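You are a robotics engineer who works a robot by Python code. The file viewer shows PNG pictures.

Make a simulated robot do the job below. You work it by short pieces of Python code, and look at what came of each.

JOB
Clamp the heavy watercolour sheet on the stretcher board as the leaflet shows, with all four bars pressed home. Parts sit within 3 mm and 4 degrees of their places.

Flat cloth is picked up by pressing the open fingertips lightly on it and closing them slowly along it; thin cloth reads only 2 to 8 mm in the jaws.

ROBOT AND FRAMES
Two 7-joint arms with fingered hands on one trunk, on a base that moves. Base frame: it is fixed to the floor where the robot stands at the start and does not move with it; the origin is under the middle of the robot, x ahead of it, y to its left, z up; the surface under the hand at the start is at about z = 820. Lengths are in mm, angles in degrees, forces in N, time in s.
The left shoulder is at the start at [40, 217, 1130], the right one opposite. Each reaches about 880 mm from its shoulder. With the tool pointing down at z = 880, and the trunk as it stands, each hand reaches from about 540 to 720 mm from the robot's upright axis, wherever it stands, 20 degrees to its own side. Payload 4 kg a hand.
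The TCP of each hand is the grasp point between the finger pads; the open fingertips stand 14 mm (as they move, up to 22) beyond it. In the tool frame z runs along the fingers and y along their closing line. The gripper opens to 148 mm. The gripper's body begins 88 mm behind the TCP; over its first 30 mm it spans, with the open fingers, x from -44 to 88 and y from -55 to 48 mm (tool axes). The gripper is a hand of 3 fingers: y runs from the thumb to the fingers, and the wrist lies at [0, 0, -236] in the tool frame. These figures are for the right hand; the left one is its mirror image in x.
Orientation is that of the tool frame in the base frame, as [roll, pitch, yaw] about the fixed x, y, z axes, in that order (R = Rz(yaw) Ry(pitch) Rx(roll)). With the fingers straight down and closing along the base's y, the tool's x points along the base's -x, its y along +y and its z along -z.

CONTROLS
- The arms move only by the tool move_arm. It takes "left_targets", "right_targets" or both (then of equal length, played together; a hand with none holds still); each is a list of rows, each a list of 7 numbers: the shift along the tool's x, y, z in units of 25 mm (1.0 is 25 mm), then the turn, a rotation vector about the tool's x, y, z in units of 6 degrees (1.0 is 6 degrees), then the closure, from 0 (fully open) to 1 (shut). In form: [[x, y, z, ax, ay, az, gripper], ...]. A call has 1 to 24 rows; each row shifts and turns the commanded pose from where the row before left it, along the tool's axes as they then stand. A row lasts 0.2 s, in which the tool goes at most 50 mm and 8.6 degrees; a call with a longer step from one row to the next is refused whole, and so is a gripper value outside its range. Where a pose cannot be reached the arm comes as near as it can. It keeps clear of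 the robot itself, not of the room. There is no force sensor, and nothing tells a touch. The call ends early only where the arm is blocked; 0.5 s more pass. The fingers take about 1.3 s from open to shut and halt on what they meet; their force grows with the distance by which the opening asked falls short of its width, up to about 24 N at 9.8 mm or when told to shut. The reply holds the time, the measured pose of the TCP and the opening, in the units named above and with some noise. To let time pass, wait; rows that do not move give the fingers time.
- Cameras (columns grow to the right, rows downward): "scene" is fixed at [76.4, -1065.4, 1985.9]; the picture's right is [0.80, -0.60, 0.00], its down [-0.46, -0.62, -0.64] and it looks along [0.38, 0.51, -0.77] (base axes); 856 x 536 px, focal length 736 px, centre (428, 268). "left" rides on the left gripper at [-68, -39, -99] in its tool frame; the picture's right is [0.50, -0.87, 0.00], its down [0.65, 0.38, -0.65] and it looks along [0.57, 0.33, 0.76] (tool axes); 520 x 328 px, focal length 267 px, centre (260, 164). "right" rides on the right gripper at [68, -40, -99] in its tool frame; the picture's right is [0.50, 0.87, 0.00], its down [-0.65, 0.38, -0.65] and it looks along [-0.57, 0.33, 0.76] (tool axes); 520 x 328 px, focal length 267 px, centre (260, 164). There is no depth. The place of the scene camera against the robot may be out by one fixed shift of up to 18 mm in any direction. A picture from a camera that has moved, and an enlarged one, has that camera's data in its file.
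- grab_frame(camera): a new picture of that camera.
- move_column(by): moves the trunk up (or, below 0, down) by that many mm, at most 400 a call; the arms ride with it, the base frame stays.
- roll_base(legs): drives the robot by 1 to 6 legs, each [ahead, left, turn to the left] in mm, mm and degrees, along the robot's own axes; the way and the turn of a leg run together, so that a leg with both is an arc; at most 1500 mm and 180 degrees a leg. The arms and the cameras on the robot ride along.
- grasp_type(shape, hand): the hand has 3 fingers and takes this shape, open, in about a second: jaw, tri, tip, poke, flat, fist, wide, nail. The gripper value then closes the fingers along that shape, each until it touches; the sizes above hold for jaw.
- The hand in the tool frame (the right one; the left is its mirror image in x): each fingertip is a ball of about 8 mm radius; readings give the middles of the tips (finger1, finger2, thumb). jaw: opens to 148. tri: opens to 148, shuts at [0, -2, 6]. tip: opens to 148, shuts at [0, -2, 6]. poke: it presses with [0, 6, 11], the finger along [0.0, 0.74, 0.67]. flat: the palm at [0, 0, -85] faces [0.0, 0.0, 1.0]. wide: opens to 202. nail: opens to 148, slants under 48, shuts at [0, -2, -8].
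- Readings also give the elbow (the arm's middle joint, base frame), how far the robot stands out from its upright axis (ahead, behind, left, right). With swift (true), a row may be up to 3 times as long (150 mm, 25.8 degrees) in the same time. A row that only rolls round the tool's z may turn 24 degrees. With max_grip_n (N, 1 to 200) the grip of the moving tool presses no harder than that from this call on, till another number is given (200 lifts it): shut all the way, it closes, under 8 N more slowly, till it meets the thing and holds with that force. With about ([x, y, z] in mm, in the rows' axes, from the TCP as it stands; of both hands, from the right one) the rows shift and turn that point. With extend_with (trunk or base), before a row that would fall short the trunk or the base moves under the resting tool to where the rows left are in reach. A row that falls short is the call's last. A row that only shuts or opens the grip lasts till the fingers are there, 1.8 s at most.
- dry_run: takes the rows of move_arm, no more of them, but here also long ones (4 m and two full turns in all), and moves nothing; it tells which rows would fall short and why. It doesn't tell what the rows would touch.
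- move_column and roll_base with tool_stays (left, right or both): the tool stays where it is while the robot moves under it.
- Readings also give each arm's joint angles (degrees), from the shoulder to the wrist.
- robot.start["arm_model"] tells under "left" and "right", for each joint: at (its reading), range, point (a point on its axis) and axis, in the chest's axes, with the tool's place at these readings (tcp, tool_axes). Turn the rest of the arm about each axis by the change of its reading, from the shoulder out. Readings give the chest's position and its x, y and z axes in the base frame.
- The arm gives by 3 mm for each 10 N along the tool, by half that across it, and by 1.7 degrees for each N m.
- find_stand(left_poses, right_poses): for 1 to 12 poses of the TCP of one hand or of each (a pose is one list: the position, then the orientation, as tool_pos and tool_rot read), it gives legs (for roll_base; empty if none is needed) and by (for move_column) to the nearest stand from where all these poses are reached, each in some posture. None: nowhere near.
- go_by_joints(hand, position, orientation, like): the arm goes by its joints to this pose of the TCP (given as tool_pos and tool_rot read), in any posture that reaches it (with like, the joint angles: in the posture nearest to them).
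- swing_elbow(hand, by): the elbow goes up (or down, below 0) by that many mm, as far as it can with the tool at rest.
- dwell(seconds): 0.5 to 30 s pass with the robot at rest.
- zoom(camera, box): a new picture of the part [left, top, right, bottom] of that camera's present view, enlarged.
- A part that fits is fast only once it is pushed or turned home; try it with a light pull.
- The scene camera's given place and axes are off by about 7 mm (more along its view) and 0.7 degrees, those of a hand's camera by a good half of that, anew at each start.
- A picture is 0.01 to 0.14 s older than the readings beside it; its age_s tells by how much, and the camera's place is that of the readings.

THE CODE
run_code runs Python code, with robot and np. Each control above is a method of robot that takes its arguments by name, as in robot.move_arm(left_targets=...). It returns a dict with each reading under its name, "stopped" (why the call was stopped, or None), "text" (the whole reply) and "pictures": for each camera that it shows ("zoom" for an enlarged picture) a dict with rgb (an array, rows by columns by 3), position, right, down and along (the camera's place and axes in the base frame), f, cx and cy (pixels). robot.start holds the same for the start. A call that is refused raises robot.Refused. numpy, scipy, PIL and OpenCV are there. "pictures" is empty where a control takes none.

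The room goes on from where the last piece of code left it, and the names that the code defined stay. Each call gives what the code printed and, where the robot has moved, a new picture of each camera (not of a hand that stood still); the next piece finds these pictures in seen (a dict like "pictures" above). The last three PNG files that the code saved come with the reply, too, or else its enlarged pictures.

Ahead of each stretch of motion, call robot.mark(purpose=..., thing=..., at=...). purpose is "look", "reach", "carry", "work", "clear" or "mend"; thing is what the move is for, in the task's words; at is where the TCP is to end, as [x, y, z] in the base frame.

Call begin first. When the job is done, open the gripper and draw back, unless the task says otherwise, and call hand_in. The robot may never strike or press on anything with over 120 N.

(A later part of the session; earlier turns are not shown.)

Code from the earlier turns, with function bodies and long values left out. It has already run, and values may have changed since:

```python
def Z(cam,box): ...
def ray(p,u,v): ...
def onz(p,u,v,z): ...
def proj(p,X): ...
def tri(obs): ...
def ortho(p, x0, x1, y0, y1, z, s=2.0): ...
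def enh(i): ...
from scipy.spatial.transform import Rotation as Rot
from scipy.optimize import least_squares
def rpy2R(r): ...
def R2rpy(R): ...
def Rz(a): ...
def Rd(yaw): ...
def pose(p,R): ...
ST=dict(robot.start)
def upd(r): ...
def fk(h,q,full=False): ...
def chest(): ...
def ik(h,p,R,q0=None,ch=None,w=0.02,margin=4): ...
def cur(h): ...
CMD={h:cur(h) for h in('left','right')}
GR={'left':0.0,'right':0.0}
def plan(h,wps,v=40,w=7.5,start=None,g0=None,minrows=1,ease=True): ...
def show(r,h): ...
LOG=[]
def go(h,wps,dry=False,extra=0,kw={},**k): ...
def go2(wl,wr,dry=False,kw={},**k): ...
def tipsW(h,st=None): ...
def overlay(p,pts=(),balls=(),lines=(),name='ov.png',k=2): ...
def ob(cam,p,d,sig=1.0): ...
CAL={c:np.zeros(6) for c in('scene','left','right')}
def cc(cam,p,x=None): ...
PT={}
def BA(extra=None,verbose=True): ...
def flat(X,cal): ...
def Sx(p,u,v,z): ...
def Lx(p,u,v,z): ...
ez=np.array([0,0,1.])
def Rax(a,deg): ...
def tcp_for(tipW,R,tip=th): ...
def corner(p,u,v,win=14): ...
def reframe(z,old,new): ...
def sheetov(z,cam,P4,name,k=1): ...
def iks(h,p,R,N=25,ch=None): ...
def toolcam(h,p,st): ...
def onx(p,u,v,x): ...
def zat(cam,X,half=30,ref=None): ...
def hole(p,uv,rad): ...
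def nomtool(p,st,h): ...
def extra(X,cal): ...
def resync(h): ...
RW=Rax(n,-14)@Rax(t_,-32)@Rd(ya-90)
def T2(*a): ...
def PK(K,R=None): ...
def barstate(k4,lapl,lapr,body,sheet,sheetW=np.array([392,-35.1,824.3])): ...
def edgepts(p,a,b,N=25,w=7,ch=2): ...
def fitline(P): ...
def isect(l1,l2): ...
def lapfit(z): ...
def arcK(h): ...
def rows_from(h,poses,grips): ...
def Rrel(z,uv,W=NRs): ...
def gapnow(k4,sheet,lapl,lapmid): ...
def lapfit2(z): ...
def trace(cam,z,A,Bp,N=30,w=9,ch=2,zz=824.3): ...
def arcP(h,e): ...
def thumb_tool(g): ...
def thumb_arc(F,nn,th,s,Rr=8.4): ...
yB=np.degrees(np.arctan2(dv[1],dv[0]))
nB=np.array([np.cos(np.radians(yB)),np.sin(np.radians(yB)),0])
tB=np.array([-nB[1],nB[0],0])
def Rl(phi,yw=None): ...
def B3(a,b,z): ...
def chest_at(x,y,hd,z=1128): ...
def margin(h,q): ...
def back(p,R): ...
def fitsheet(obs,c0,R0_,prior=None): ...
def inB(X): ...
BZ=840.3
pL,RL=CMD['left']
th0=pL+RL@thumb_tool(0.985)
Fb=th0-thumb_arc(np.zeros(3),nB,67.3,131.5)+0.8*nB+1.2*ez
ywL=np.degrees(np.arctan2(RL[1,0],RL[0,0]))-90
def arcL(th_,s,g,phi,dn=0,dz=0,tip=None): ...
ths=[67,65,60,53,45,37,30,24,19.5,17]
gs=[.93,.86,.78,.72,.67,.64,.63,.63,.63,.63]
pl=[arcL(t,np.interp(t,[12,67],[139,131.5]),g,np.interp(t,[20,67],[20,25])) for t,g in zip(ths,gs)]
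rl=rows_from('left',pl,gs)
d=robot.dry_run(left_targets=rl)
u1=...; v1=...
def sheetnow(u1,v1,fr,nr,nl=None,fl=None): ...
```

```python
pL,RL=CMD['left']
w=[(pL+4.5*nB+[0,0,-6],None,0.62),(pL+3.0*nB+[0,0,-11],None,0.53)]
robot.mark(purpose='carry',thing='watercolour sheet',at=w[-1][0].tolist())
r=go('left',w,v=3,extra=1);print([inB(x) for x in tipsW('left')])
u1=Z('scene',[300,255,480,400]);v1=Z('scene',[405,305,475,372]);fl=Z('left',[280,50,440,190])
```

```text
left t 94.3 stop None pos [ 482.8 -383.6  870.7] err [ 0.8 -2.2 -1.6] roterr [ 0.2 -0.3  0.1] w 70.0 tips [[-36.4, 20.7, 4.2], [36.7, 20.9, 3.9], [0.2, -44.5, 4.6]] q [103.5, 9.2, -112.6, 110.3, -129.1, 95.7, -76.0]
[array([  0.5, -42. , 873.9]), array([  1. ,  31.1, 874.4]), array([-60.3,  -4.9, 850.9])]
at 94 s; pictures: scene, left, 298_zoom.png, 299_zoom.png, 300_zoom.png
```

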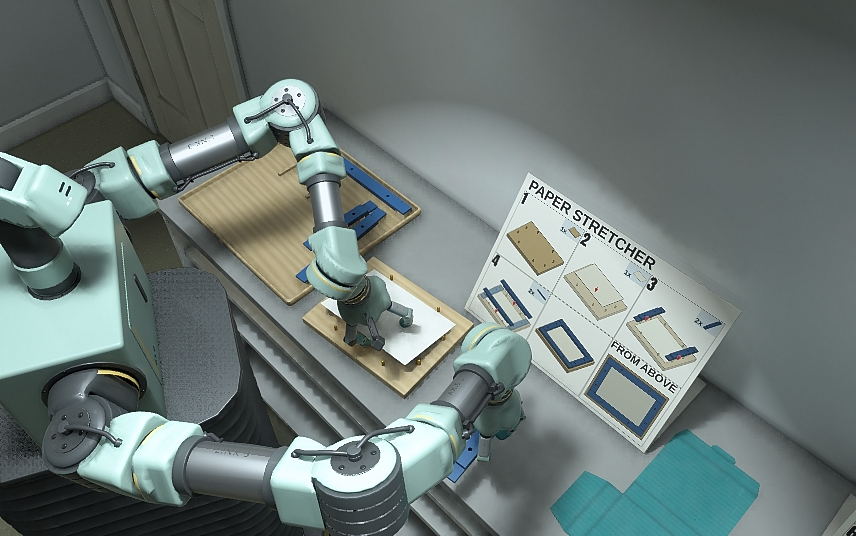

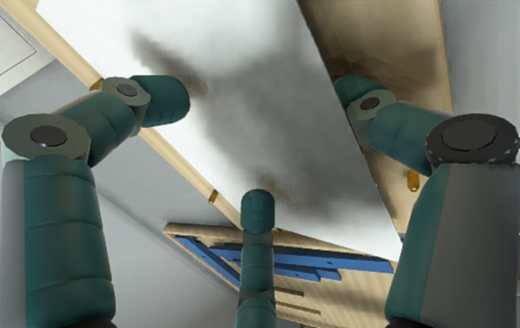

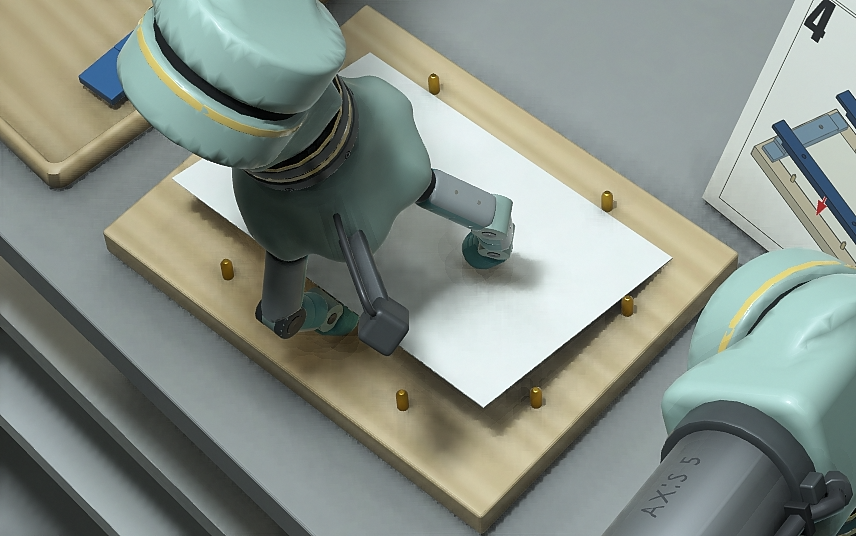

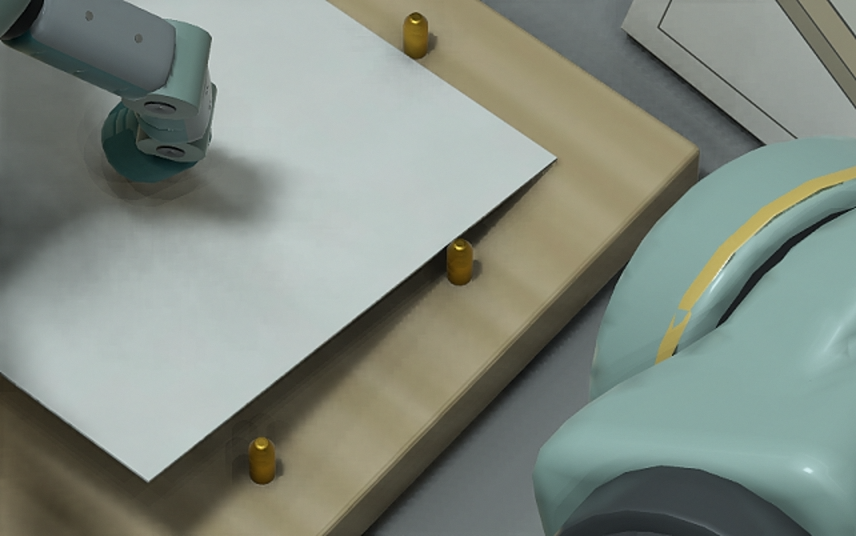

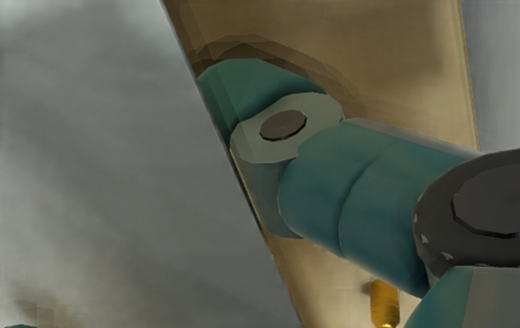

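```python
pL,RL=CMD['left']
st=[(-1.5,.5,.52),(-4,1.5,.50),(-7,2.5,.48),(-10,3,.47),(-13,3,.47),(-16,3,.47),(-19,3,.47),(-23,4,.47),(-28,8,.47)]
pl=[(pL+a*nB+b*ez,RL) for a,b,g in st];rl=rows_from('left',pl,[s[2] for s in st])
robot.mark(purpose='clear',thing='watercolour sheet',at=pl[-1][0].tolist())
r=upd(robot.move_arm(left_targets=rl));CMD['left']=pl[-1];GR['left']=0.47;show(r,'left')
u1=Z('scene',[300,255,480,400]);v1=Z('scene',[375,305,475,385])
```

```text
left t 96.5 stop None pos [ 453.2 -389.9  879.1] err [-1.6 -2.1 -1.2] roterr [ 0.2 -0.3  0.1] w 78.4 tips [[-40.7, 23.1, 5.5], [40.7, 23.9, 5.3], [0.1, -47.1, 6.2]] q [103.7, 7.2, -110.4, 113.3, -129.5, 99.0, -73.0]
at 97 s; pictures: scene, left, 303_zoom.png, 304_zoom.png
```

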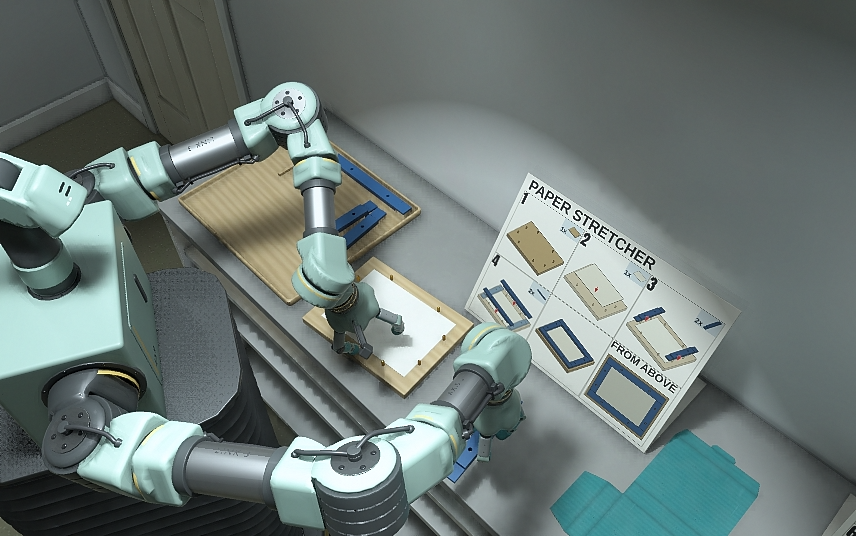

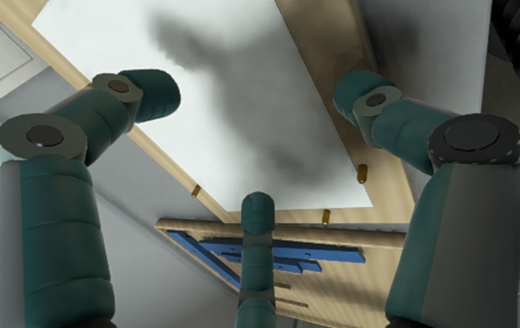

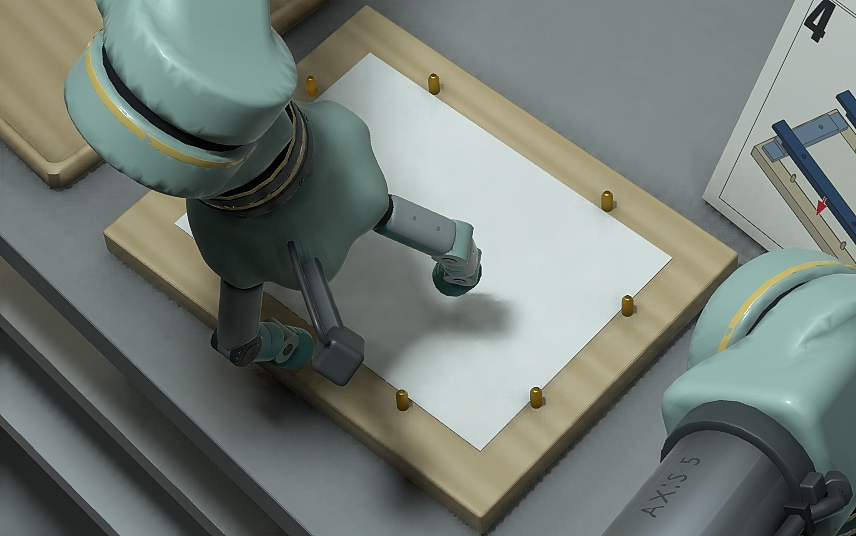

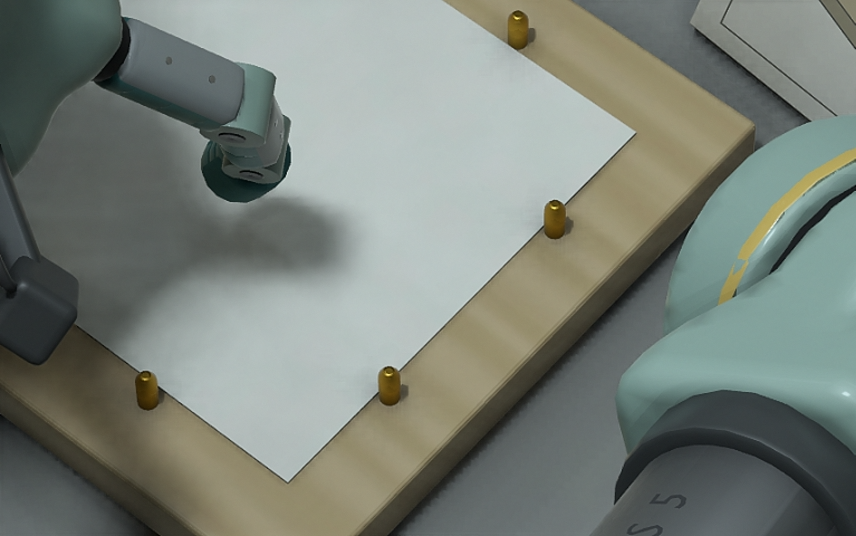

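```python
for k,z,uv in(('fr',v1,(636,131)),('nr',v1,(289,482)),('fl',u1,(371,52)),('nl',u1,(175,222))): print(k,inB(Sx(z,*uv,BZ+0.7)))
w1=Z('right',[140,160,260,240]);w2=Z('right',[245,0,385,90]);w3=Z('right',[130,0,410,260])
```

```text
fr [  76.  -104.7  841. ]
nr [ -72.4 -105.4  841. ]
fl [ 76.2 104.3 841. ]
nl [-71.9 104.5 841. ]
at 97 s; pictures: 306_zoom.png, 307_zoom.png, 308_zoom.png
```

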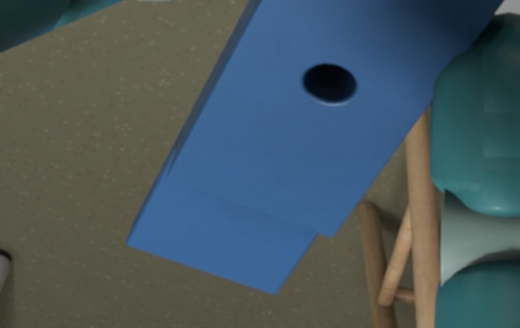

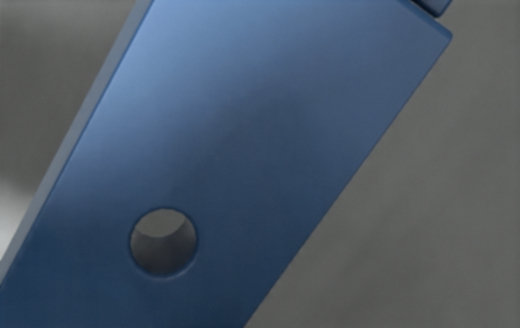

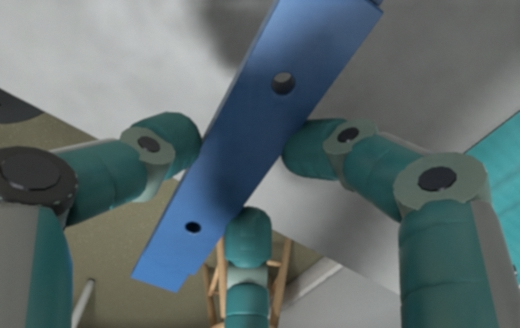

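```python
def fitrigid(obs,c0,R0_,wt=50,wr=0.5,verbose=True):
    """obs: (camera, uv, model point or (point,point) line, sigma_mm)"""
    def f(x):
        R=Rot.from_rotvec(x[3:]).as_matrix()@R0_;r=[]
        for q,uv,M_,s in obs:
            o,d=ray(q,*uv);M_=np.array(M_,float)
            if M_.ndim==1:
                X=c0+x[:3]+R@M_;e=(X-o)-d*((X-o)@d);r+=[e@q['right']/s,e@q['down']/s]
            else:
                A,B_=c0+x[:3]+M_@R.T;nn=np.cross(d,B_-A);r.append((A-o)@nn/np.linalg.norm(nn)/s)
        return np.array(r+list(x[:3]/wt)+list(x[3:]/wr))
    s=least_squares(f,np.zeros(6));R=Rot.from_rotvec(s.x[3:]).as_matrix()@R0_
    sd=np.sqrt(np.diag(np.linalg.inv(s.jac.T@s.jac)))
    if verbose: print('res',s.fun[:-6].round(1),'sd',sd[:3].round(2),np.degrees(sd[3:]).round(2))
    return c0+s.x[:3],R
def TC(h,z): return toolcam(h,z,ST)
BWD=13.0
def barobs_R(w1,w2,P):
    a,b=TC('right',w1),TC('right',w2)
    return [(a,P[0],[-35,0,0],.2),(b,P[1],[35,0,0],.15),(a,P[2],[-91,BWD,-6],.4),(a,P[3],[-91,-BWD,-6],.4),(a,P[4],[-65,BWD,0],.4),(a,P[5],[-65,-BWD,0],.4),(b,P[6],[65,-BWD,0],.3),(b,P[7],[[-65,BWD,0],[65,BWD,0]],.3),(b,P[8],[[-65,BWD,0],[65,BWD,0]],.3),(b,P[9],[[-65,-BWD,0],[65,-BWD,0]],.3)]
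Rbt0=np.diag([1,-1,-1.])
cb,Rb=fitrigid(barobs_R(w1,w2,[(329.5,84),(163.5,243),(126,245),(274,294),(167,176),(333,238),(453,36),(153,0),(0,293),(245,327)]),np.array([0,-7,4.]),Rbt0)
print(cb,np.degrees(Rot.from_matrix(Rbt0.T@Rb).as_rotvec()))
```

```text
res [ 0.9 -1.4 -0.3  0.8 -0.4 -0.2  0.7  0.5 -0.7  1.2 -0.5  0.4  0.8 -0.4  0.3 -0.9 -0.3] sd [0.2 0.2 0.5] [1.  0.3 0.1]
[ 2.5 -7.5  4.1] [-1.3  0.9  0.7]
at 97 s; pictures: none, as the robot has not moved
```

```python
def tool_for(cW,RW,cb,Rb):
    R=RW@Rb.T;return np.array(cW)-R@cb,R
PZ=853.8
pR,RR=tool_for(B3(0,-108.6-22,PZ+26),Rz(yB),cb,Rb)
s2c=(PT['s2n']+PT['s2f'])/2;ys2=8.05
pLs=np.array([545,-92,900.])
wl=[(CMD['left'][0]+[5,10,45],Rl(14,25),None),(pLs,Rd(ys2),0.3)];wr=[(pR+[0,-30,12],RR,None),(pR,RR,None)]
d=go2(wl,wr,v=35,w=8,dry=True)
if 'every row is in reach' in d['text']:
    robot.mark(purpose='carry',thing='first short bar',at=pR.tolist())
    r=go2(wl,wr,v=35,w=8)
    w3=Z('right',[100,0,420,280]);n1=Z('scene',[385,295,475,400])
```

```text
13 every row is in reach
left fingertips at the last pose, as now bent (base frame): [[582.0, -65.0, 894.0], [501.0, -76.0, 894.0], [552.0, -140.0, 894.0]]
right fingertips at the last pose, as now bent (base frame): [[551.0, -517.0, 877.0], [512.0, -526.0, 876.0], [524.0, -482.0, 876.0]]
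left t 100.4 stop None pos [544.8 -92.6 900.5] err [-0.2 -0.6  0.5] roterr [ 0.1 -0.2 -0. ] w 101.6 tips [[-51.0, 30.2, 6.0], [51.1, 29.8, 5.7], [0.6, -60.6, 5.9]] q [100.6, 61.1, -102.4, 113.4, -119.0, 102.7, -44.5]
right t 100.4 stop None pos [ 528.3 -509.8  883.5] err [-2.  -1.  -0.2] roterr [ 0.1 -0.2  0.4] w 33.6 tips [[19.2, 12.9, 6.4], [-20.5, 12.9, 5.4], [0.1, -27.1, 6.1]] q [103.2, 17.3, -114.2, 82.7, -97.8, 83.4, -84.9]
at 100 s; pictures: scene, right, left, 311_zoom.png, 312_zoom.png
```

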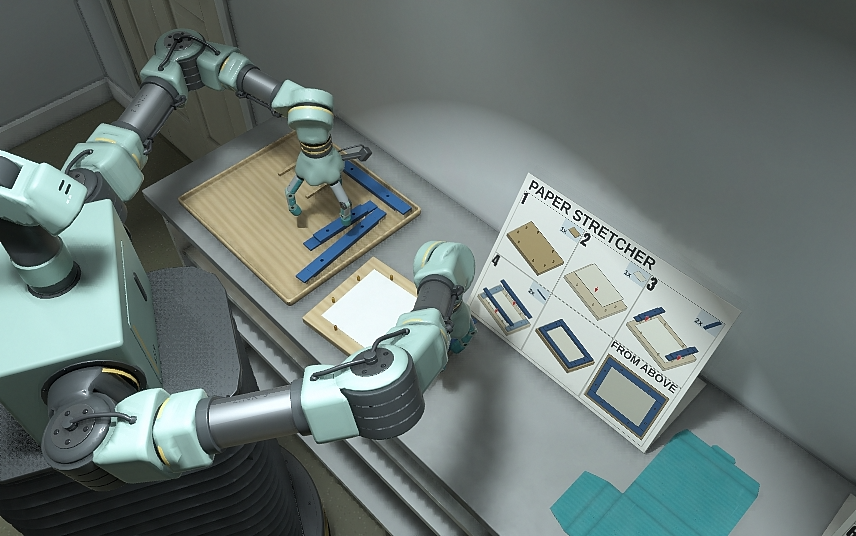

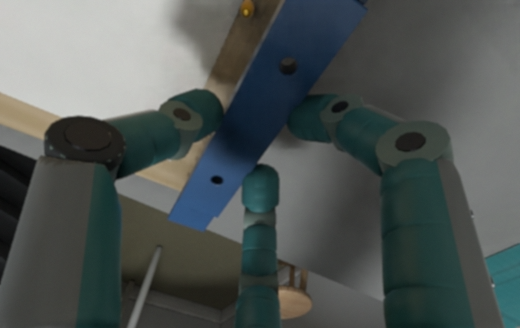

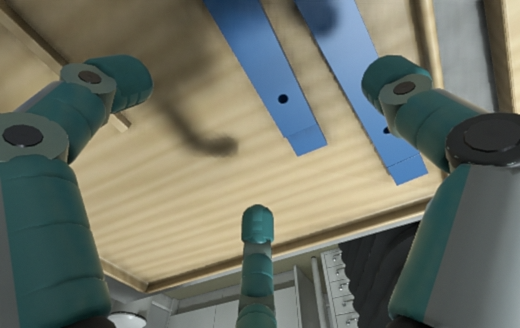

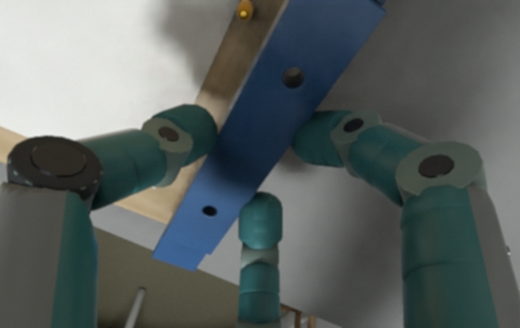

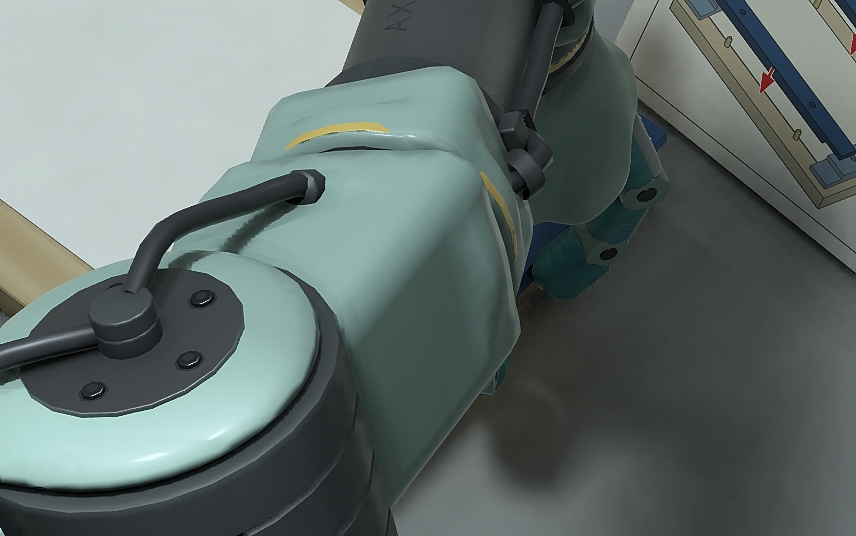

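```python
x1=Z('right',[190,0,330,90]);x2=Z('right',[100,130,230,215]);x3=Z('right',[0,70,90,135])
```

```text
at 100 s; pictures: 314_zoom.png, 315_zoom.png, 316_zoom.png
```

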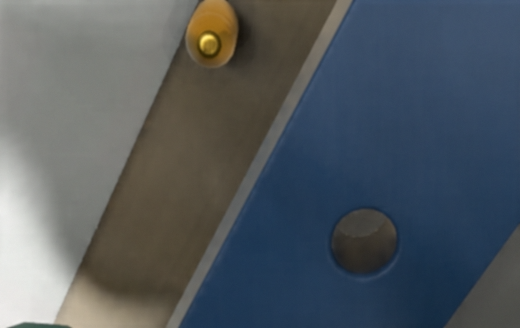

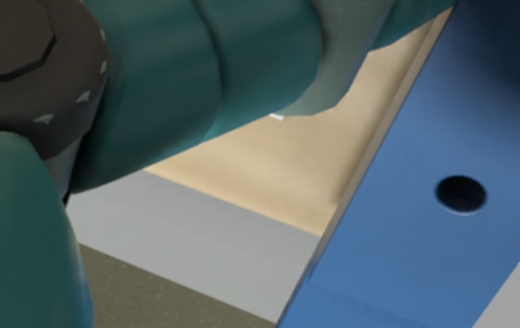

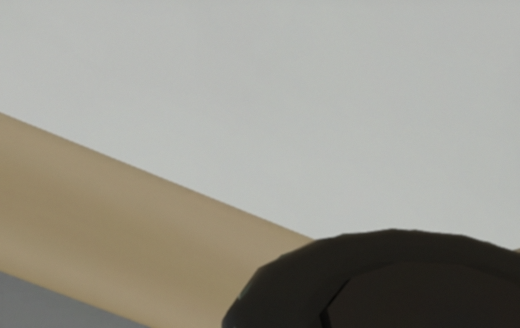

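```python
from PIL import Image
def sv(p,name,scale=1):
    im=Image.fromarray(p['rgb'] if isinstance(p,dict) else p)
    if scale!=1: im=im.resize((int(im.width*scale),int(im.height*scale)),Image.LANCZOS)
    im.save(name)
fR=robot.grab_frame(camera='right')['pictures']['right']
sv(fR,'fR.png',2)
sv(x1,'x1.png');sv(x2,'x2.png')
print(x1['rgb'].shape,x2['rgb'].shape,x3['rgb'].shape)
```

```text
(328, 520, 3) (328, 520, 3) (328, 520, 3)
at 100 s; pictures: fR.png, x1.png, x2.png
```

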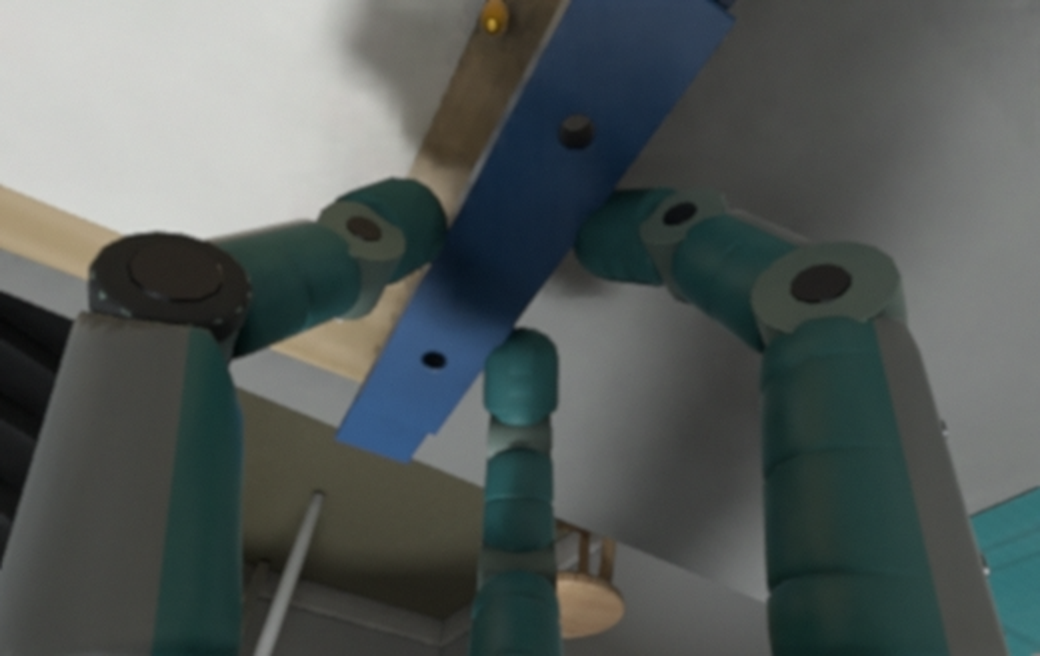

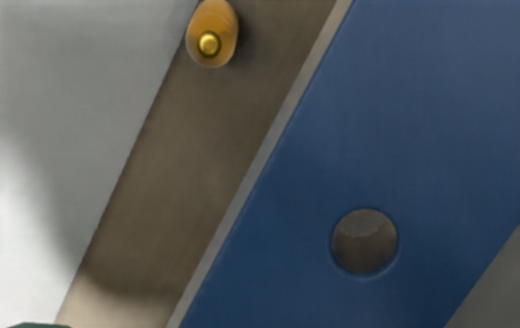

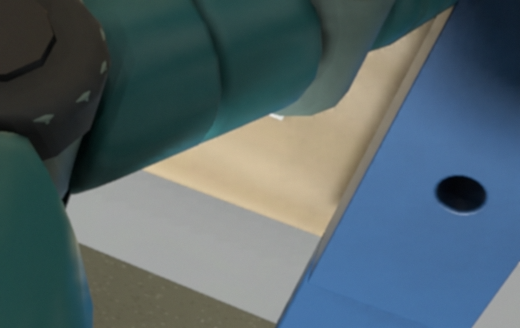

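```python
sv(x3,'x3.png')
x4=Z('right',[225,0,270,28]);sv(x4,'x4.png')
x5=Z('right',[160,150,270,240]);sv(x5,'x5.png')
```

```text
at 100 s; pictures: x3.png, x4.png, x5.png
```

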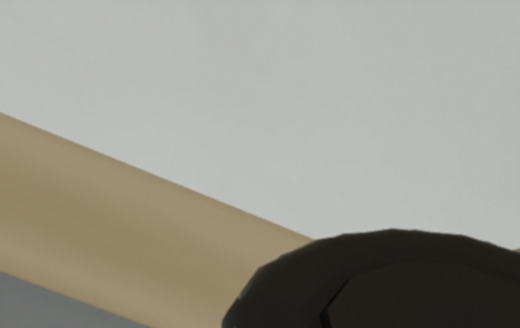

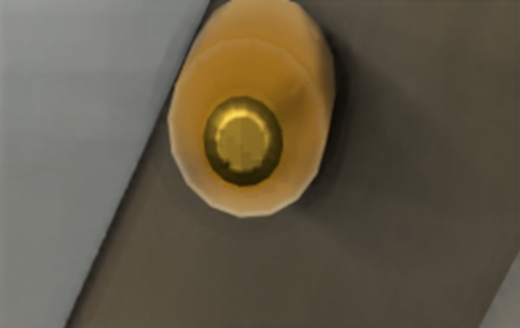

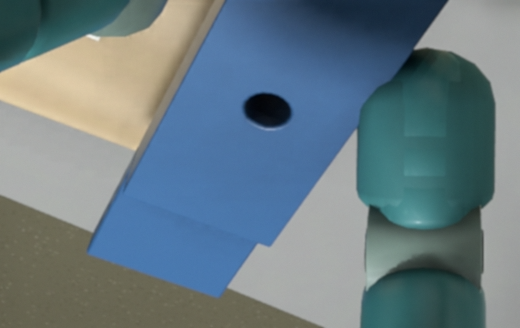

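```python
def Lobs(q,p,a,b,M,s,N=12,w=7,ch=2,keep=3):
    P=edgepts(p,a,b,N=N,w=w,ch=ch);c0,d=fitline(P)
    t=(P-c0)@d
    return [(q,c0+d*tt,M,s) for tt in np.linspace(t.min(),t.max(),keep)]
q1,q2,q3,q4,q5=[TC('right',x) for x in (x1,x2,x3,x4,x5)]
# board frame: origin at board centre, z=0 at board top
obsB=[(q4,(243,141),(35,-108.6,13.5),0.15)]
shR=[(76,-104.7,0.4),(-72.4,-105.4,0.4)];shN=[(-72.4,-105.4,0.4),(-71.9,104.5,0.4)]
bR=[(-99.5,-129,0),(99.5,-129,0)];bN=[(-99.5,-129,0),(-99.5,129,0)]
obsB+=Lobs(q1,x1,(172,60),(62,306),shR,0.4)
obsB+=Lobs(q3,x3,(10,116),(300,234),shN,0.5)
obsB+=Lobs(q3,x3,(5,273),(140,323),bN,0.7)
obsB+=Lobs(q2,x2,(160,175),(310,232),bN,0.7)
obsB+=Lobs(q1,x1,(330,8),(172,312),bR,0.6,w=5)
obsB+=[(q2,(281,119),(-72.4,-105.4,0.4),0.6)]
pC,RC=CMD['right']
RBw=Rz(yB) if Rz(yB).shape==(3,3) else None
cB0=RC.T@(B3(0,0,BZ)-pC);RB0=RC.T@RBw
cBt,RBt=fitrigid(obsB,cB0,RB0,wt=10,wr=np.radians(1.5))
print('board shift in tool',cBt-cB0,np.degrees(Rot.from_matrix(RBt@RB0.T).as_rotvec()))
h1=hole(x1,(364,242),33);h5=hole(x5,(267,110),20);print(h1,h5)
eL=[(-65,13,0),(65,13,0)];eR=[(-65,-13,0),(65,-13,0)]
obsb=[(q1,(364,242),(35,0,0),0.15),(q5,(267.5,111),(-35,0,0),0.2),(q5,(271,246),(-65,-13,0),0.3),(q5,(219,297),(-91,-13,-6),0.4),(q5,(87,254),(-91,13,-6),0.4)]
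obsb+=Lobs(q1,x1,(345,12),(185,316),eL,0.3,w=5)+Lobs(q1,x1,(515,231),(452,320),eR,0.3,keep=2)+Lobs(q5,x5,(440,8),(422,40),eR,0.4,keep=1)+Lobs(q5,x5,(350,140),(280,234),eR,0.4,keep=2)+Lobs(q5,x5,(220,12),(140,160),eL,0.4,w=4,keep=2)
cb2,Rb2=fitrigid(obsb,cb,Rb)
print(cb2,np.degrees(Rot.from_matrix(Rb2@np.diag([1,-1,-1])).as_rotvec()))
rel=RBt.T@(cb2-cBt);print('bar in board',rel,np.degrees(Rot.from_matrix(RBt.T@Rb2).as_rotvec()))
for s_ in (35,-35): print(RBt.T@(cb2+Rb2@np.array([s_,0,0])-cBt))
```

```text
res [-2.7 -0.2  3.   2.9  2.6  1.4  2.3  3.2 -4.1 -3.7 -3.2  0.2  0.2  0.3  7.6  7.9  8.3  1.1 -5.8] sd [0.7 0.2 1.6] [0.4 0.9 0.2]
board shift in tool [ 0.4 -2.1 13.5] [ 3.3 -8.8  1. ]
(array([364. , 241.4]), np.float64(34.53789655543249)) (array([267.6, 110. ]), np.float64(19.766774782209744))
res [-0.1  0.3  0.7 -0.6 -0.2  0.6  0.7 -0.5 -0.9  0.5 -0.3 -0.2 -0.1  0.7 -0.3  0.  -0.1  0.  -0.4 -0.1] sd [0.3 0.2 0.7] [1.1 0.4 0.1]
[ 4.6 -9.3  3.8] [ 0.7 -0.3 -0.9]
bar in board [  -5.6 -127.9   60.9] [-1.5 -9.4  1.1]
[  28.9 -127.1   66.6]
[ -40.1 -128.6   55.2]
at 100 s; pictures: none, as the robot has not moved
```

```python
def toW(q,pose):
    p,R=pose;w=dict(q);w['position']=p+R@q['position']
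    for k in('right','down','along'): w[k]=R@q[k]
    return w
for pose,nm in [(CMD['right'],'cmd'),((np.array(ST['right_tool_pos']),rpy2R(ST['right_tool_rot'])),'read')]:
    print(nm)
    for q,uv,M,s in obsB:
        M=np.array(M,float);z=BZ+(M[2] if M.ndim==1 else M[0,2])
        print(inB(onz(toW(q,pose),*uv,z)).round(1),M.round(0).tolist())
    for s_ in (35,-35): print('hole',inB(pose[0]+pose[1]@(cb2+Rb2@np.array([s_,0,0]))))
    print('cam',inB(toW(q1,pose)['position']))
print(Rot.from_matrix(CMD['right'][1]).as_euler('xyz',degrees=True))
```

```text
cmd
[  40.4 -106.9  853.8] [35.0, -109.0, 14.0]
[  33.9 -103.8  840.7] [[76.0, -105.0, 0.0], [-72.0, -105.0, 0.0]]
[  16.1 -103.7  840.7] [[76.0, -105.0, 0.0], [-72.0, -105.0, 0.0]]
[  -4.8 -103.5  840.7] [[76.0, -105.0, 0.0], [-72.0, -105.0, 0.0]]
[-69.2  -1.6 840.7] [[-72.0, -105.0, 0.0], [-72.0, 104.0, 0.0]]
[-69.3 -16.6 840.7] [[-72.0, -105.0, 0.0], [-72.0, 104.0, 0.0]]
[-69.4 -32.3 840.7] [[-72.0, -105.0, 0.0], [-72.0, 104.0, 0.0]]
[-95.3   0.7 840.3] [[-100.0, -129.0, 0.0], [-100.0, 129.0, 0.0]]
[-95.4  -6.8 840.3] [[-100.0, -129.0, 0.0], [-100.0, 129.0, 0.0]]
[-95.5 -14.4 840.3] [[-100.0, -129.0, 0.0], [-100.0, 129.0, 0.0]]
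[-95.6 -86.9 840.3] [[-100.0, -129.0, 0.0], [-100.0, 129.0, 0.0]]
[ -94.9 -101.4  840.3] [[-100.0, -129.0, 0.0], [-100.0, 129.0, 0.0]]
[ -94.3 -116.5  840.3] [[-100.0, -129.0, 0.0], [-100.0, 129.0, 0.0]]
[  49.  -119.1  840.3] [[-100.0, -129.0, 0.0], [100.0, -129.0, 0.0]]
[  28.  -119.1  840.3] [[-100.0, -129.0, 0.0], [100.0, -129.0, 0.0]]
[   2.5 -119.1  840.3] [[-100.0, -129.0, 0.0], [100.0, -129.0, 0.0]]
[ -69.4 -102.9  840.7] [-72.0, -105.0, 0.0]
hole [  37.1 -128.8  880.6]
hole [ -32.9 -129.   879.8]
cam [  65.3 -103.5  983.4]
read
[  38.1 -107.1  853.8] [35.0, -109.0, 14.0]
[  31.6 -104.   840.7] [[76.0, -105.0, 0.0], [-72.0, -105.0, 0.0]]
[  13.9 -104.   840.7] [[76.0, -105.0, 0.0], [-72.0, -105.0, 0.0]]
[  -7.  -104.   840.7] [[76.0, -105.0, 0.0], [-72.0, -105.0, 0.0]]
[-71.8  -2.9 840.7] [[-72.0, -105.0, 0.0], [-72.0, 104.0, 0.0]]
[-71.8 -17.7 840.7] [[-72.0, -105.0, 0.0], [-72.0, 104.0, 0.0]]
[-71.8 -33.5 840.7] [[-72.0, -105.0, 0.0], [-72.0, 104.0, 0.0]]
[-97.8  -0.8 840.3] [[-100.0, -129.0, 0.0], [-100.0, 129.0, 0.0]]
[-97.8  -8.2 840.3] [[-100.0, -129.0, 0.0], [-100.0, 129.0, 0.0]]
[-97.8 -15.8 840.3] [[-100.0, -129.0, 0.0], [-100.0, 129.0, 0.0]]
[-97.4 -88.1 840.3] [[-100.0, -129.0, 0.0], [-100.0, 129.0, 0.0]]
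[ -96.7 -102.5  840.3] [[-100.0, -129.0, 0.0], [-100.0, 129.0, 0.0]]
[ -95.9 -117.6  840.3] [[-100.0, -129.0, 0.0], [-100.0, 129.0, 0.0]]
[  46.8 -119.2  840.3] [[-100.0, -129.0, 0.0], [100.0, -129.0, 0.0]]
[  25.9 -119.4  840.3] [[-100.0, -129.0, 0.0], [100.0, -129.0, 0.0]]
[   0.4 -119.5  840.3] [[-100.0, -129.0, 0.0], [100.0, -129.0, 0.0]]
[ -71.3 -103.9  840.7] [-72.0, -105.0, 0.0]
hole [  34.9 -129.   880.5]
hole [ -35.1 -129.7  879.5]
cam [  62.6 -103.6  983.4]
[-178.7   -0.9   12.5]
at 100 s; pictures: none, as the robot has not moved
```

```python
obsB2=[o for o in obsB if not (np.array(o[2]).ndim==2 and np.array(o[2])[0,1]==-129 and np.array(o[2])[1,1]==-129)]
cBt,RBt=fitrigid(obsB2,cB0,RB0,wt=5,wr=np.radians(0.7))
print('board shift in tool',cBt-cB0,np.degrees(Rot.from_matrix(RBt@RB0.T).as_rotvec()))
obsb2=obsb+Lobs(q1,x1,(330,8),(172,312),[(-65,13,-12),(65,13,-12)],0.3,w=5)
cb2,Rb2=fitrigid(obsb2,cb,Rb)
print(cb2,np.degrees(Rot.from_matrix(Rb2@np.diag([1,-1,-1])).as_rotvec()))
rel=RBt.T@(cb2-cBt);print('bar in board',rel,np.degrees(Rot.from_matrix(RBt.T@Rb2).as_rotvec()))
for s_ in (35,-35): print(RBt.T@(cb2+Rb2@np.array([s_,0,0])-cBt),RBt.T@(cb2+Rb2@np.array([s_,0,-12])-cBt))
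print(inB(pC+RC@cb2))
```

```text
res [ 0.5  0.6  1.5  0.9  0.2  0.7  0.9  1.1 -0.9 -0.8 -0.6 -0.1 -0.7 -1.2  1.8 -0.5] sd [0.7 0.2 1.4] [0.3 0.6 0.2]
board shift in tool [ 5.8 -1.8 -3. ] [ 0.2  0.5 -0.1]
res [-0.1  0.6  0.9 -1.3 -0.5  1.1  0.6  0.3 -0.5 -0.   0.1  0.1  0.2  0.9 -0.1  0.1  0.   0.1 -0.4 -0.2 -0.6 -0.6 -0.5] sd [0.3 0.1 0.5] [0.8 0.3 0.1]
[ 4.3 -9.1  4.5] [-0.8 -0.6 -0.8]
bar in board [  -3.9 -130.6   36.6] [ 0.3  0.2 -0.1]
[  31.1 -130.7   36.5] [  31.  -130.6   24.5]
[ -38.9 -130.6   36.7] [ -39.  -130.5   24.7]
[   1.8 -129.1  879.5]
at 100 s; pictures: none, as the robot has not moved
```

```python
cb,Rb=cb2,Rb2
pC,RC=CMD['right']
p1=pC+3.6*nB+22.0*tB+np.array([0,0,-3.0]);p2=pC+3.6*nB+22.0*tB+np.array([0,0,-9.5])
robot.mark(purpose='carry',thing='first short bar',at=[float(x) for x in p2])
r=go('right',[(pC+2.8*nB+17*tB+np.array([0,0,-3.0]),RC,None),(p2,RC,None)],v=7)
y1=Z('right',[190,0,330,90]);y2=Z('right',[100,130,230,215]);y3=Z('right',[0,70,90,135]);y4=Z('right',[262,48,312,84])
sv(y1,'y1.png');sv(y2,'y2.png');sv(y4,'y4.png')
```

```text
right t 102.0 stop None pos [ 528.5 -485.6  873.8] err [-0.2  1.  -0.4] roterr [ 0.1 -0.2  0.4] w 33.6 tips [[19.2, 12.9, 6.4], [-20.5, 12.9, 5.4], [0.1, -27.1, 6.1]] q [102.1, 15.0, -113.8, 82.9, -98.5, 82.6, -81.7]
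at 102 s; pictures: scene, right, y1.png, y2.png, y4.png
```

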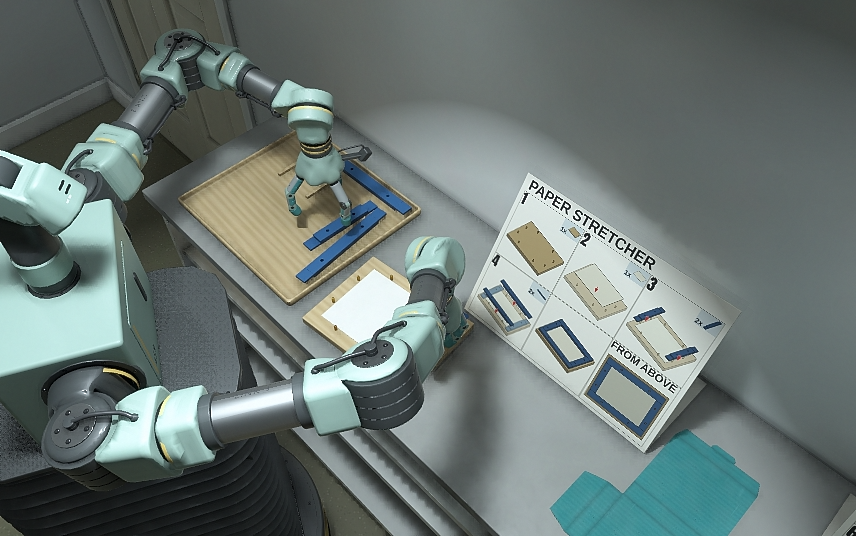

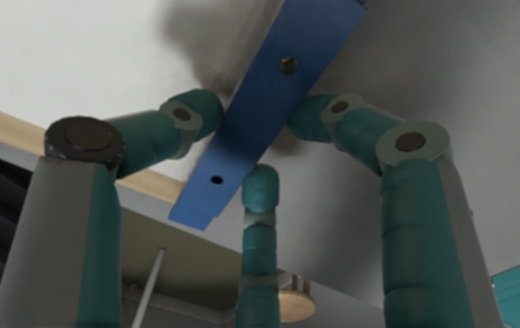

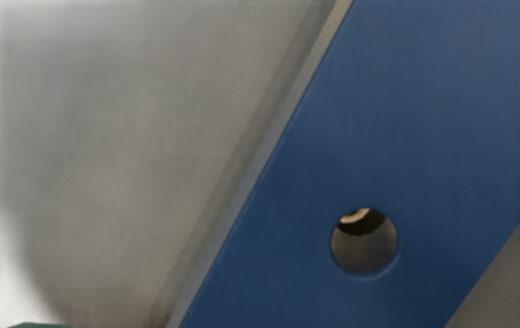

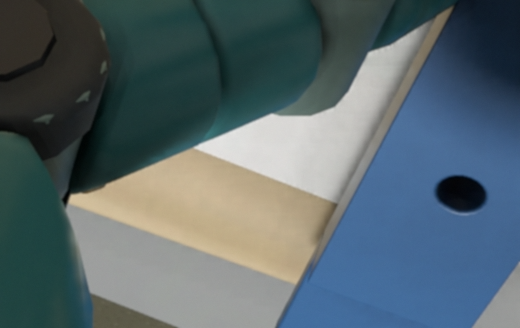

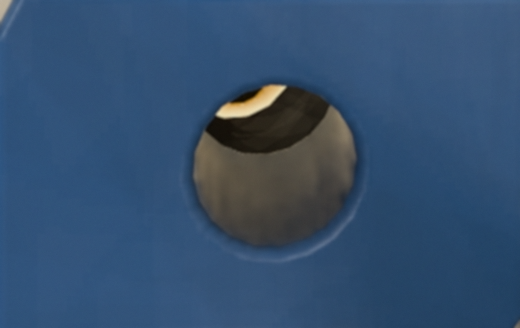

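```python
from PIL import ImageDraw
def drawc(im,q,c,R,r,col,sc=1):
    a=np.linspace(0,2*np.pi,60);P=c+(np.c_[np.cos(a),np.sin(a),0*a]*r)@R.T
    uv=proj(q,P)*sc;ImageDraw.Draw(im).line([tuple(x) for x in uv],fill=col,width=1)
# pin geometry from x4
for uv,rp in [((243,141),39),((249,128),83)]:
    o,d=ray(q4,*uv);Pt=cBt+RBt@np.array([35,-108.6,13.5]);dist=(Pt-o)@np.array(q4['along']);print(rp/q4['f']*dist, np.linalg.norm(Pt-o))
pN,RN=CMD['right']
cBw=pC+RC@cBt;RBw_=RC@RBt
cBn=RN.T@(cBw-pN);RBn=RN.T@RBw_
qy4=TC('right',y4)
im=Image.fromarray(y4['rgb']).resize((1040,656),Image.LANCZOS)
for z,r_,col in [(13.5,1.4,'red'),(11,3.0,'yellow')]:
    drawc(im,qy4,cBn+RBn@np.array([35,-108.6,z]),RBn,r_,col,2)
for z in (0,-12): drawc(im,qy4,cb+Rb@np.array([35,0,z]),Rb,3.3,'lime',2)
im.save('o4.png')
im=Image.fromarray(x4['rgb']).resize((1040,656),Image.LANCZOS)
for z,r_,col in [(13.5,1.4,'red'),(11,3.0,'yellow'),(0,3.0,'cyan')]:
    drawc(im,q4,cBt+RBt@np.array([35,-108.6,z]),RBt,r_,col,2)
im.save('o5.png')
qy2=TC('right',y2);qy3=TC('right',y3)
for uv,z in [((200,150),0.4),((330,201),0.4),((80,207),0),((290,283),0)]:
    o,d=ray(qy2,*uv);o=RBn.T@(o-cBn);d=RBn.T@d;print((o+d*(z-o[2])/d[2]).round(1))
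```

```text
1.416797822822515 129.0062830676378
3.0152363921607375 129.0062830676378
[-74.4 -73.6   0.4]
[-74.8 -96.6   0.4]
[-99.4 -58.1   0. ]
[-100.2  -96.9    0. ]
at 102 s; pictures: o4.png, o5.png
```

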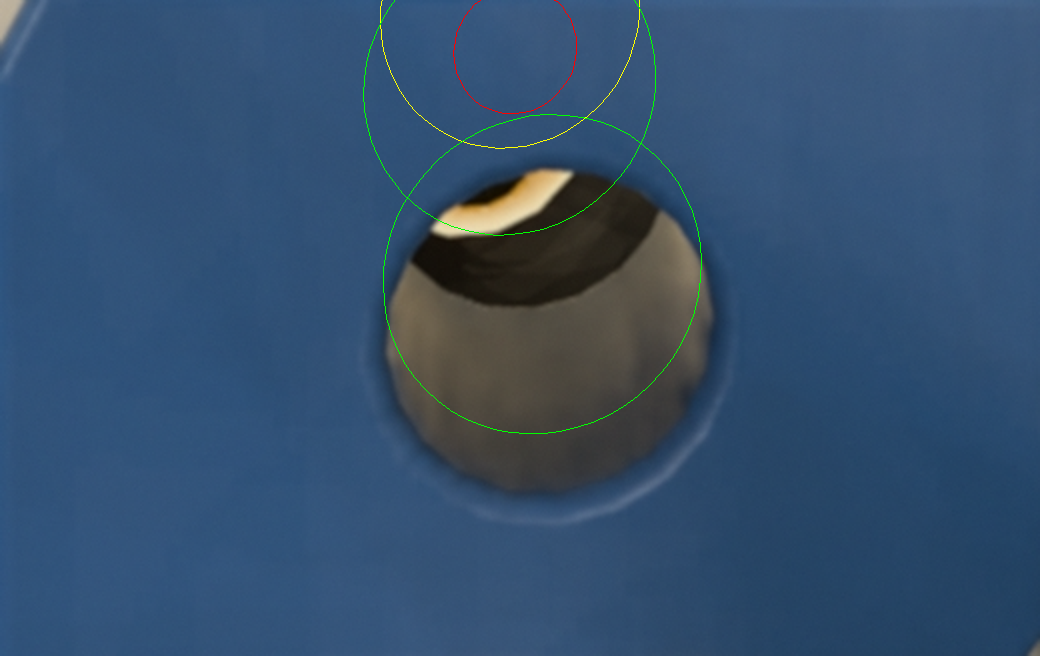

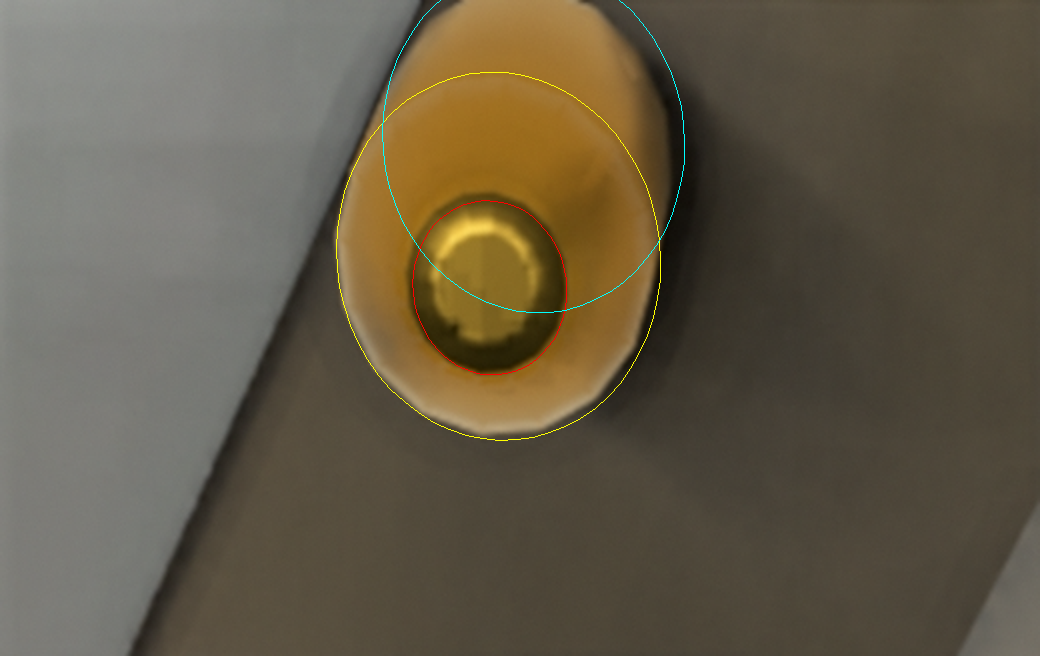

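```python
np.set_printoptions(precision=3,suppress=True)
for q in (q1,q2,q3,q4,q5,qy2,qy3,qy4): print(q['position'],q['along'],q['right'],round(q['f'],1),round(q['cx'],1),round(q['cy'],1))
print(CAL)
```

```text
[ 69.076 -37.783 -97.797] [-0.577  0.319  0.752] [0.496 0.868 0.013] 973.1 260.0 597.7
[ 69.076 -37.783 -97.797] [-0.577  0.319  0.752] [0.496 0.868 0.013] 1030.3 626.6 131.2
[ 69.076 -37.783 -97.797] [-0.577  0.319  0.752] [0.496 0.868 0.013] 1347.4 1312.0 474.3
[ 69.076 -37.783 -97.797] [-0.577  0.319  0.752] [0.496 0.868 0.013] 3085.4 404.4 1895.1
[ 69.076 -37.783 -97.797] [-0.577  0.319  0.752] [0.496 0.868 0.013] 973.1 424.0 51.0
[ 67.642 -36.538 -96.55 ] [-0.577  0.318  0.752] [0.496 0.868 0.013] 1030.3 626.6 131.2
[ 67.642 -36.538 -96.55 ] [-0.577  0.318  0.752] [0.496 0.868 0.013] 1347.4 1312.0 474.3
[ 67.642 -36.538 -96.55 ] [-0.577  0.318  0.752] [0.496 0.868 0.013] 2432.8 14.0 1056.9
{'scene': array([ 4.162,  2.579,  5.6  , -0.161, -0.193, -0.299]), 'left': array([ 3.088, -0.376,  2.343, -0.53 , -0.431, -0.084]), 'right': array([ 3.104,  1.117,  1.601, -0.412, -0.756, -0.269])}
at 102 s; pictures: none, as the robot has not moved
```

```python
np.set_printoptions(precision=2,suppress=True)
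MT={}
for h in ('right','left'):
    S=[]
    for i in range(3):
        r=robot.grab_frame(camera=h);p=r['pictures'][h]
        if h+'_tool_pos' in r:
            q=toolcam(h,p,r);S.append(q);print(h,q['position'],r[h+'_tool_pos'],p['position'])
        else: print(list(r.keys()),p['position'])
    MT[h]=S
```

```text
['stopped', 'text', 'taken', 'pictures'] [ 584.2 -433.9  973. ]
['stopped', 'text', 'taken', 'pictures'] [ 584.2 -433.9  973. ]
['stopped', 'text', 'taken', 'pictures'] [ 584.2 -433.9  973. ]
['stopped', 'text', 'taken', 'pictures'] [ 619.  -121.7  999.1]
['stopped', 'text', 'taken', 'pictures'] [ 619.  -121.7  999.1]
['stopped', 'text', 'taken', 'pictures'] [ 619.  -121.7  999.1]
at 102 s; pictures: none, as the robot has not moved
```

```python
MT={}
for h in ('right','left'):
    S=[toolcam(h,pp_[h],st) for st,pp_ in LOG if h in pp_]
    P=np.array([q['position'] for q in S]);print(h,len(S),P.mean(0),P.std(0))
    A=np.mean([[q['right'],q['down'],q['along']] for q in S],0);U,_,V=np.linalg.svd(A);A=U@V
    MT[h]=dict(position=np.median(P,0),right=A[0],down=A[1],along=A[2])
def TF(h,z):
    q=dict(z);q.update(MT[h]);return q
print(MT)
def refit_first():
    global q1,q2,q3,q4,q5
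    mp={id(q):TF('right',q) for q in (q1,q2,q3,q4,q5)}
    ob=[(mp[id(o[0])],)+tuple(o[1:]) for o in obsB2];obb=[(mp[id(o[0])],)+tuple(o[1:]) for o in obsb2]
    return ob,obb
ob,obb=refit_first()
cb,Rb=fitrigid(obb,cb,Rb);print(cb,np.degrees(Rot.from_matrix(Rb@np.diag([1,-1,-1])).as_rotvec()))
# joint fit of the board in the base frame from both views
obW=[(toW(o[0],(pC,RC)),)+tuple(o[1:]) for o in ob]
wy2=toW(TF('right',y2),(pN,RN));wy3=toW(TF('right',y3),(pN,RN));wy4=toW(TF('right',y4),(pN,RN))
obW+=Lobs(wy2,y2,(205,152),(328,200),shN,0.5)+Lobs(wy2,y2,(85,209),(285,281),bN,0.7)
cW,RW=fitrigid(obW,B3(0,0,BZ),Rz(yB),wt=5,wr=np.radians(0.7));print(inB(cW),np.degrees(Rot.from_matrix(Rz(yB).T@RW).as_rotvec()))
for s_ in (35,-35): print('hole in board',RW.T@(pN+RN@(cb+Rb@np.array([s_,0,-12]))-cW))
im=Image.fromarray(y4['rgb']).resize((1040,656),Image.LANCZOS)
for z,r_,col in [(13.5,1.4,'red'),(11,3.0,'yellow')]:
    drawc(im,wy4,cW+RW@np.array([35,-108.6,z]),RW,r_,col,2)
for z in (0,-12): drawc(im,TF('right',y4),cb+Rb@np.array([35,0,z]),Rb,3.3,'lime',2)
im.save('o4.png')
```

```text
code115:5: RuntimeWarning: Mean of empty slice.
  P=np.array([q['position'] for q in S]);print(h,len(S),P.mean(0),P.std(0))
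numpy/_core/_methods.py:144: RuntimeWarning: invalid value encountered in scalar divide
  ret = ret.dtype.type(ret / rcount)
numpy/_core/_methods.py:222: RuntimeWarning: Degrees of freedom <= 0 for slice
  ret = _var(a, axis=axis, dtype=dtype, out=out, ddof=ddof,
numpy/_core/_methods.py:180: RuntimeWarning: invalid value encountered in divide
  arrmean = um.true_divide(arrmean, div, out=arrmean,
numpy/_core/_methods.py:214: RuntimeWarning: invalid value encountered in scalar divide
  ret = ret.dtype.type(ret / rcount)
right 0 nan nan
numpy/_core/fromnumeric.py:3860: RuntimeWarning: Mean of empty slice.
  return _methods._mean(a, axis=axis, dtype=dtype,
Traceback (most recent call last):
  File "code115", line 6, in <module>
    A=np.mean([[q['right'],q['down'],q['along']] for q in S],0);U,_,V=np.linalg.svd(A);A=U@V
                                                                      ~~~~~~~~~~~~~^^^
numpy.linalg.LinAlgError: 0-dimensional array given. Array must be at least two-dimensional
at 102 s; pictures: none, as the robot has not moved
```

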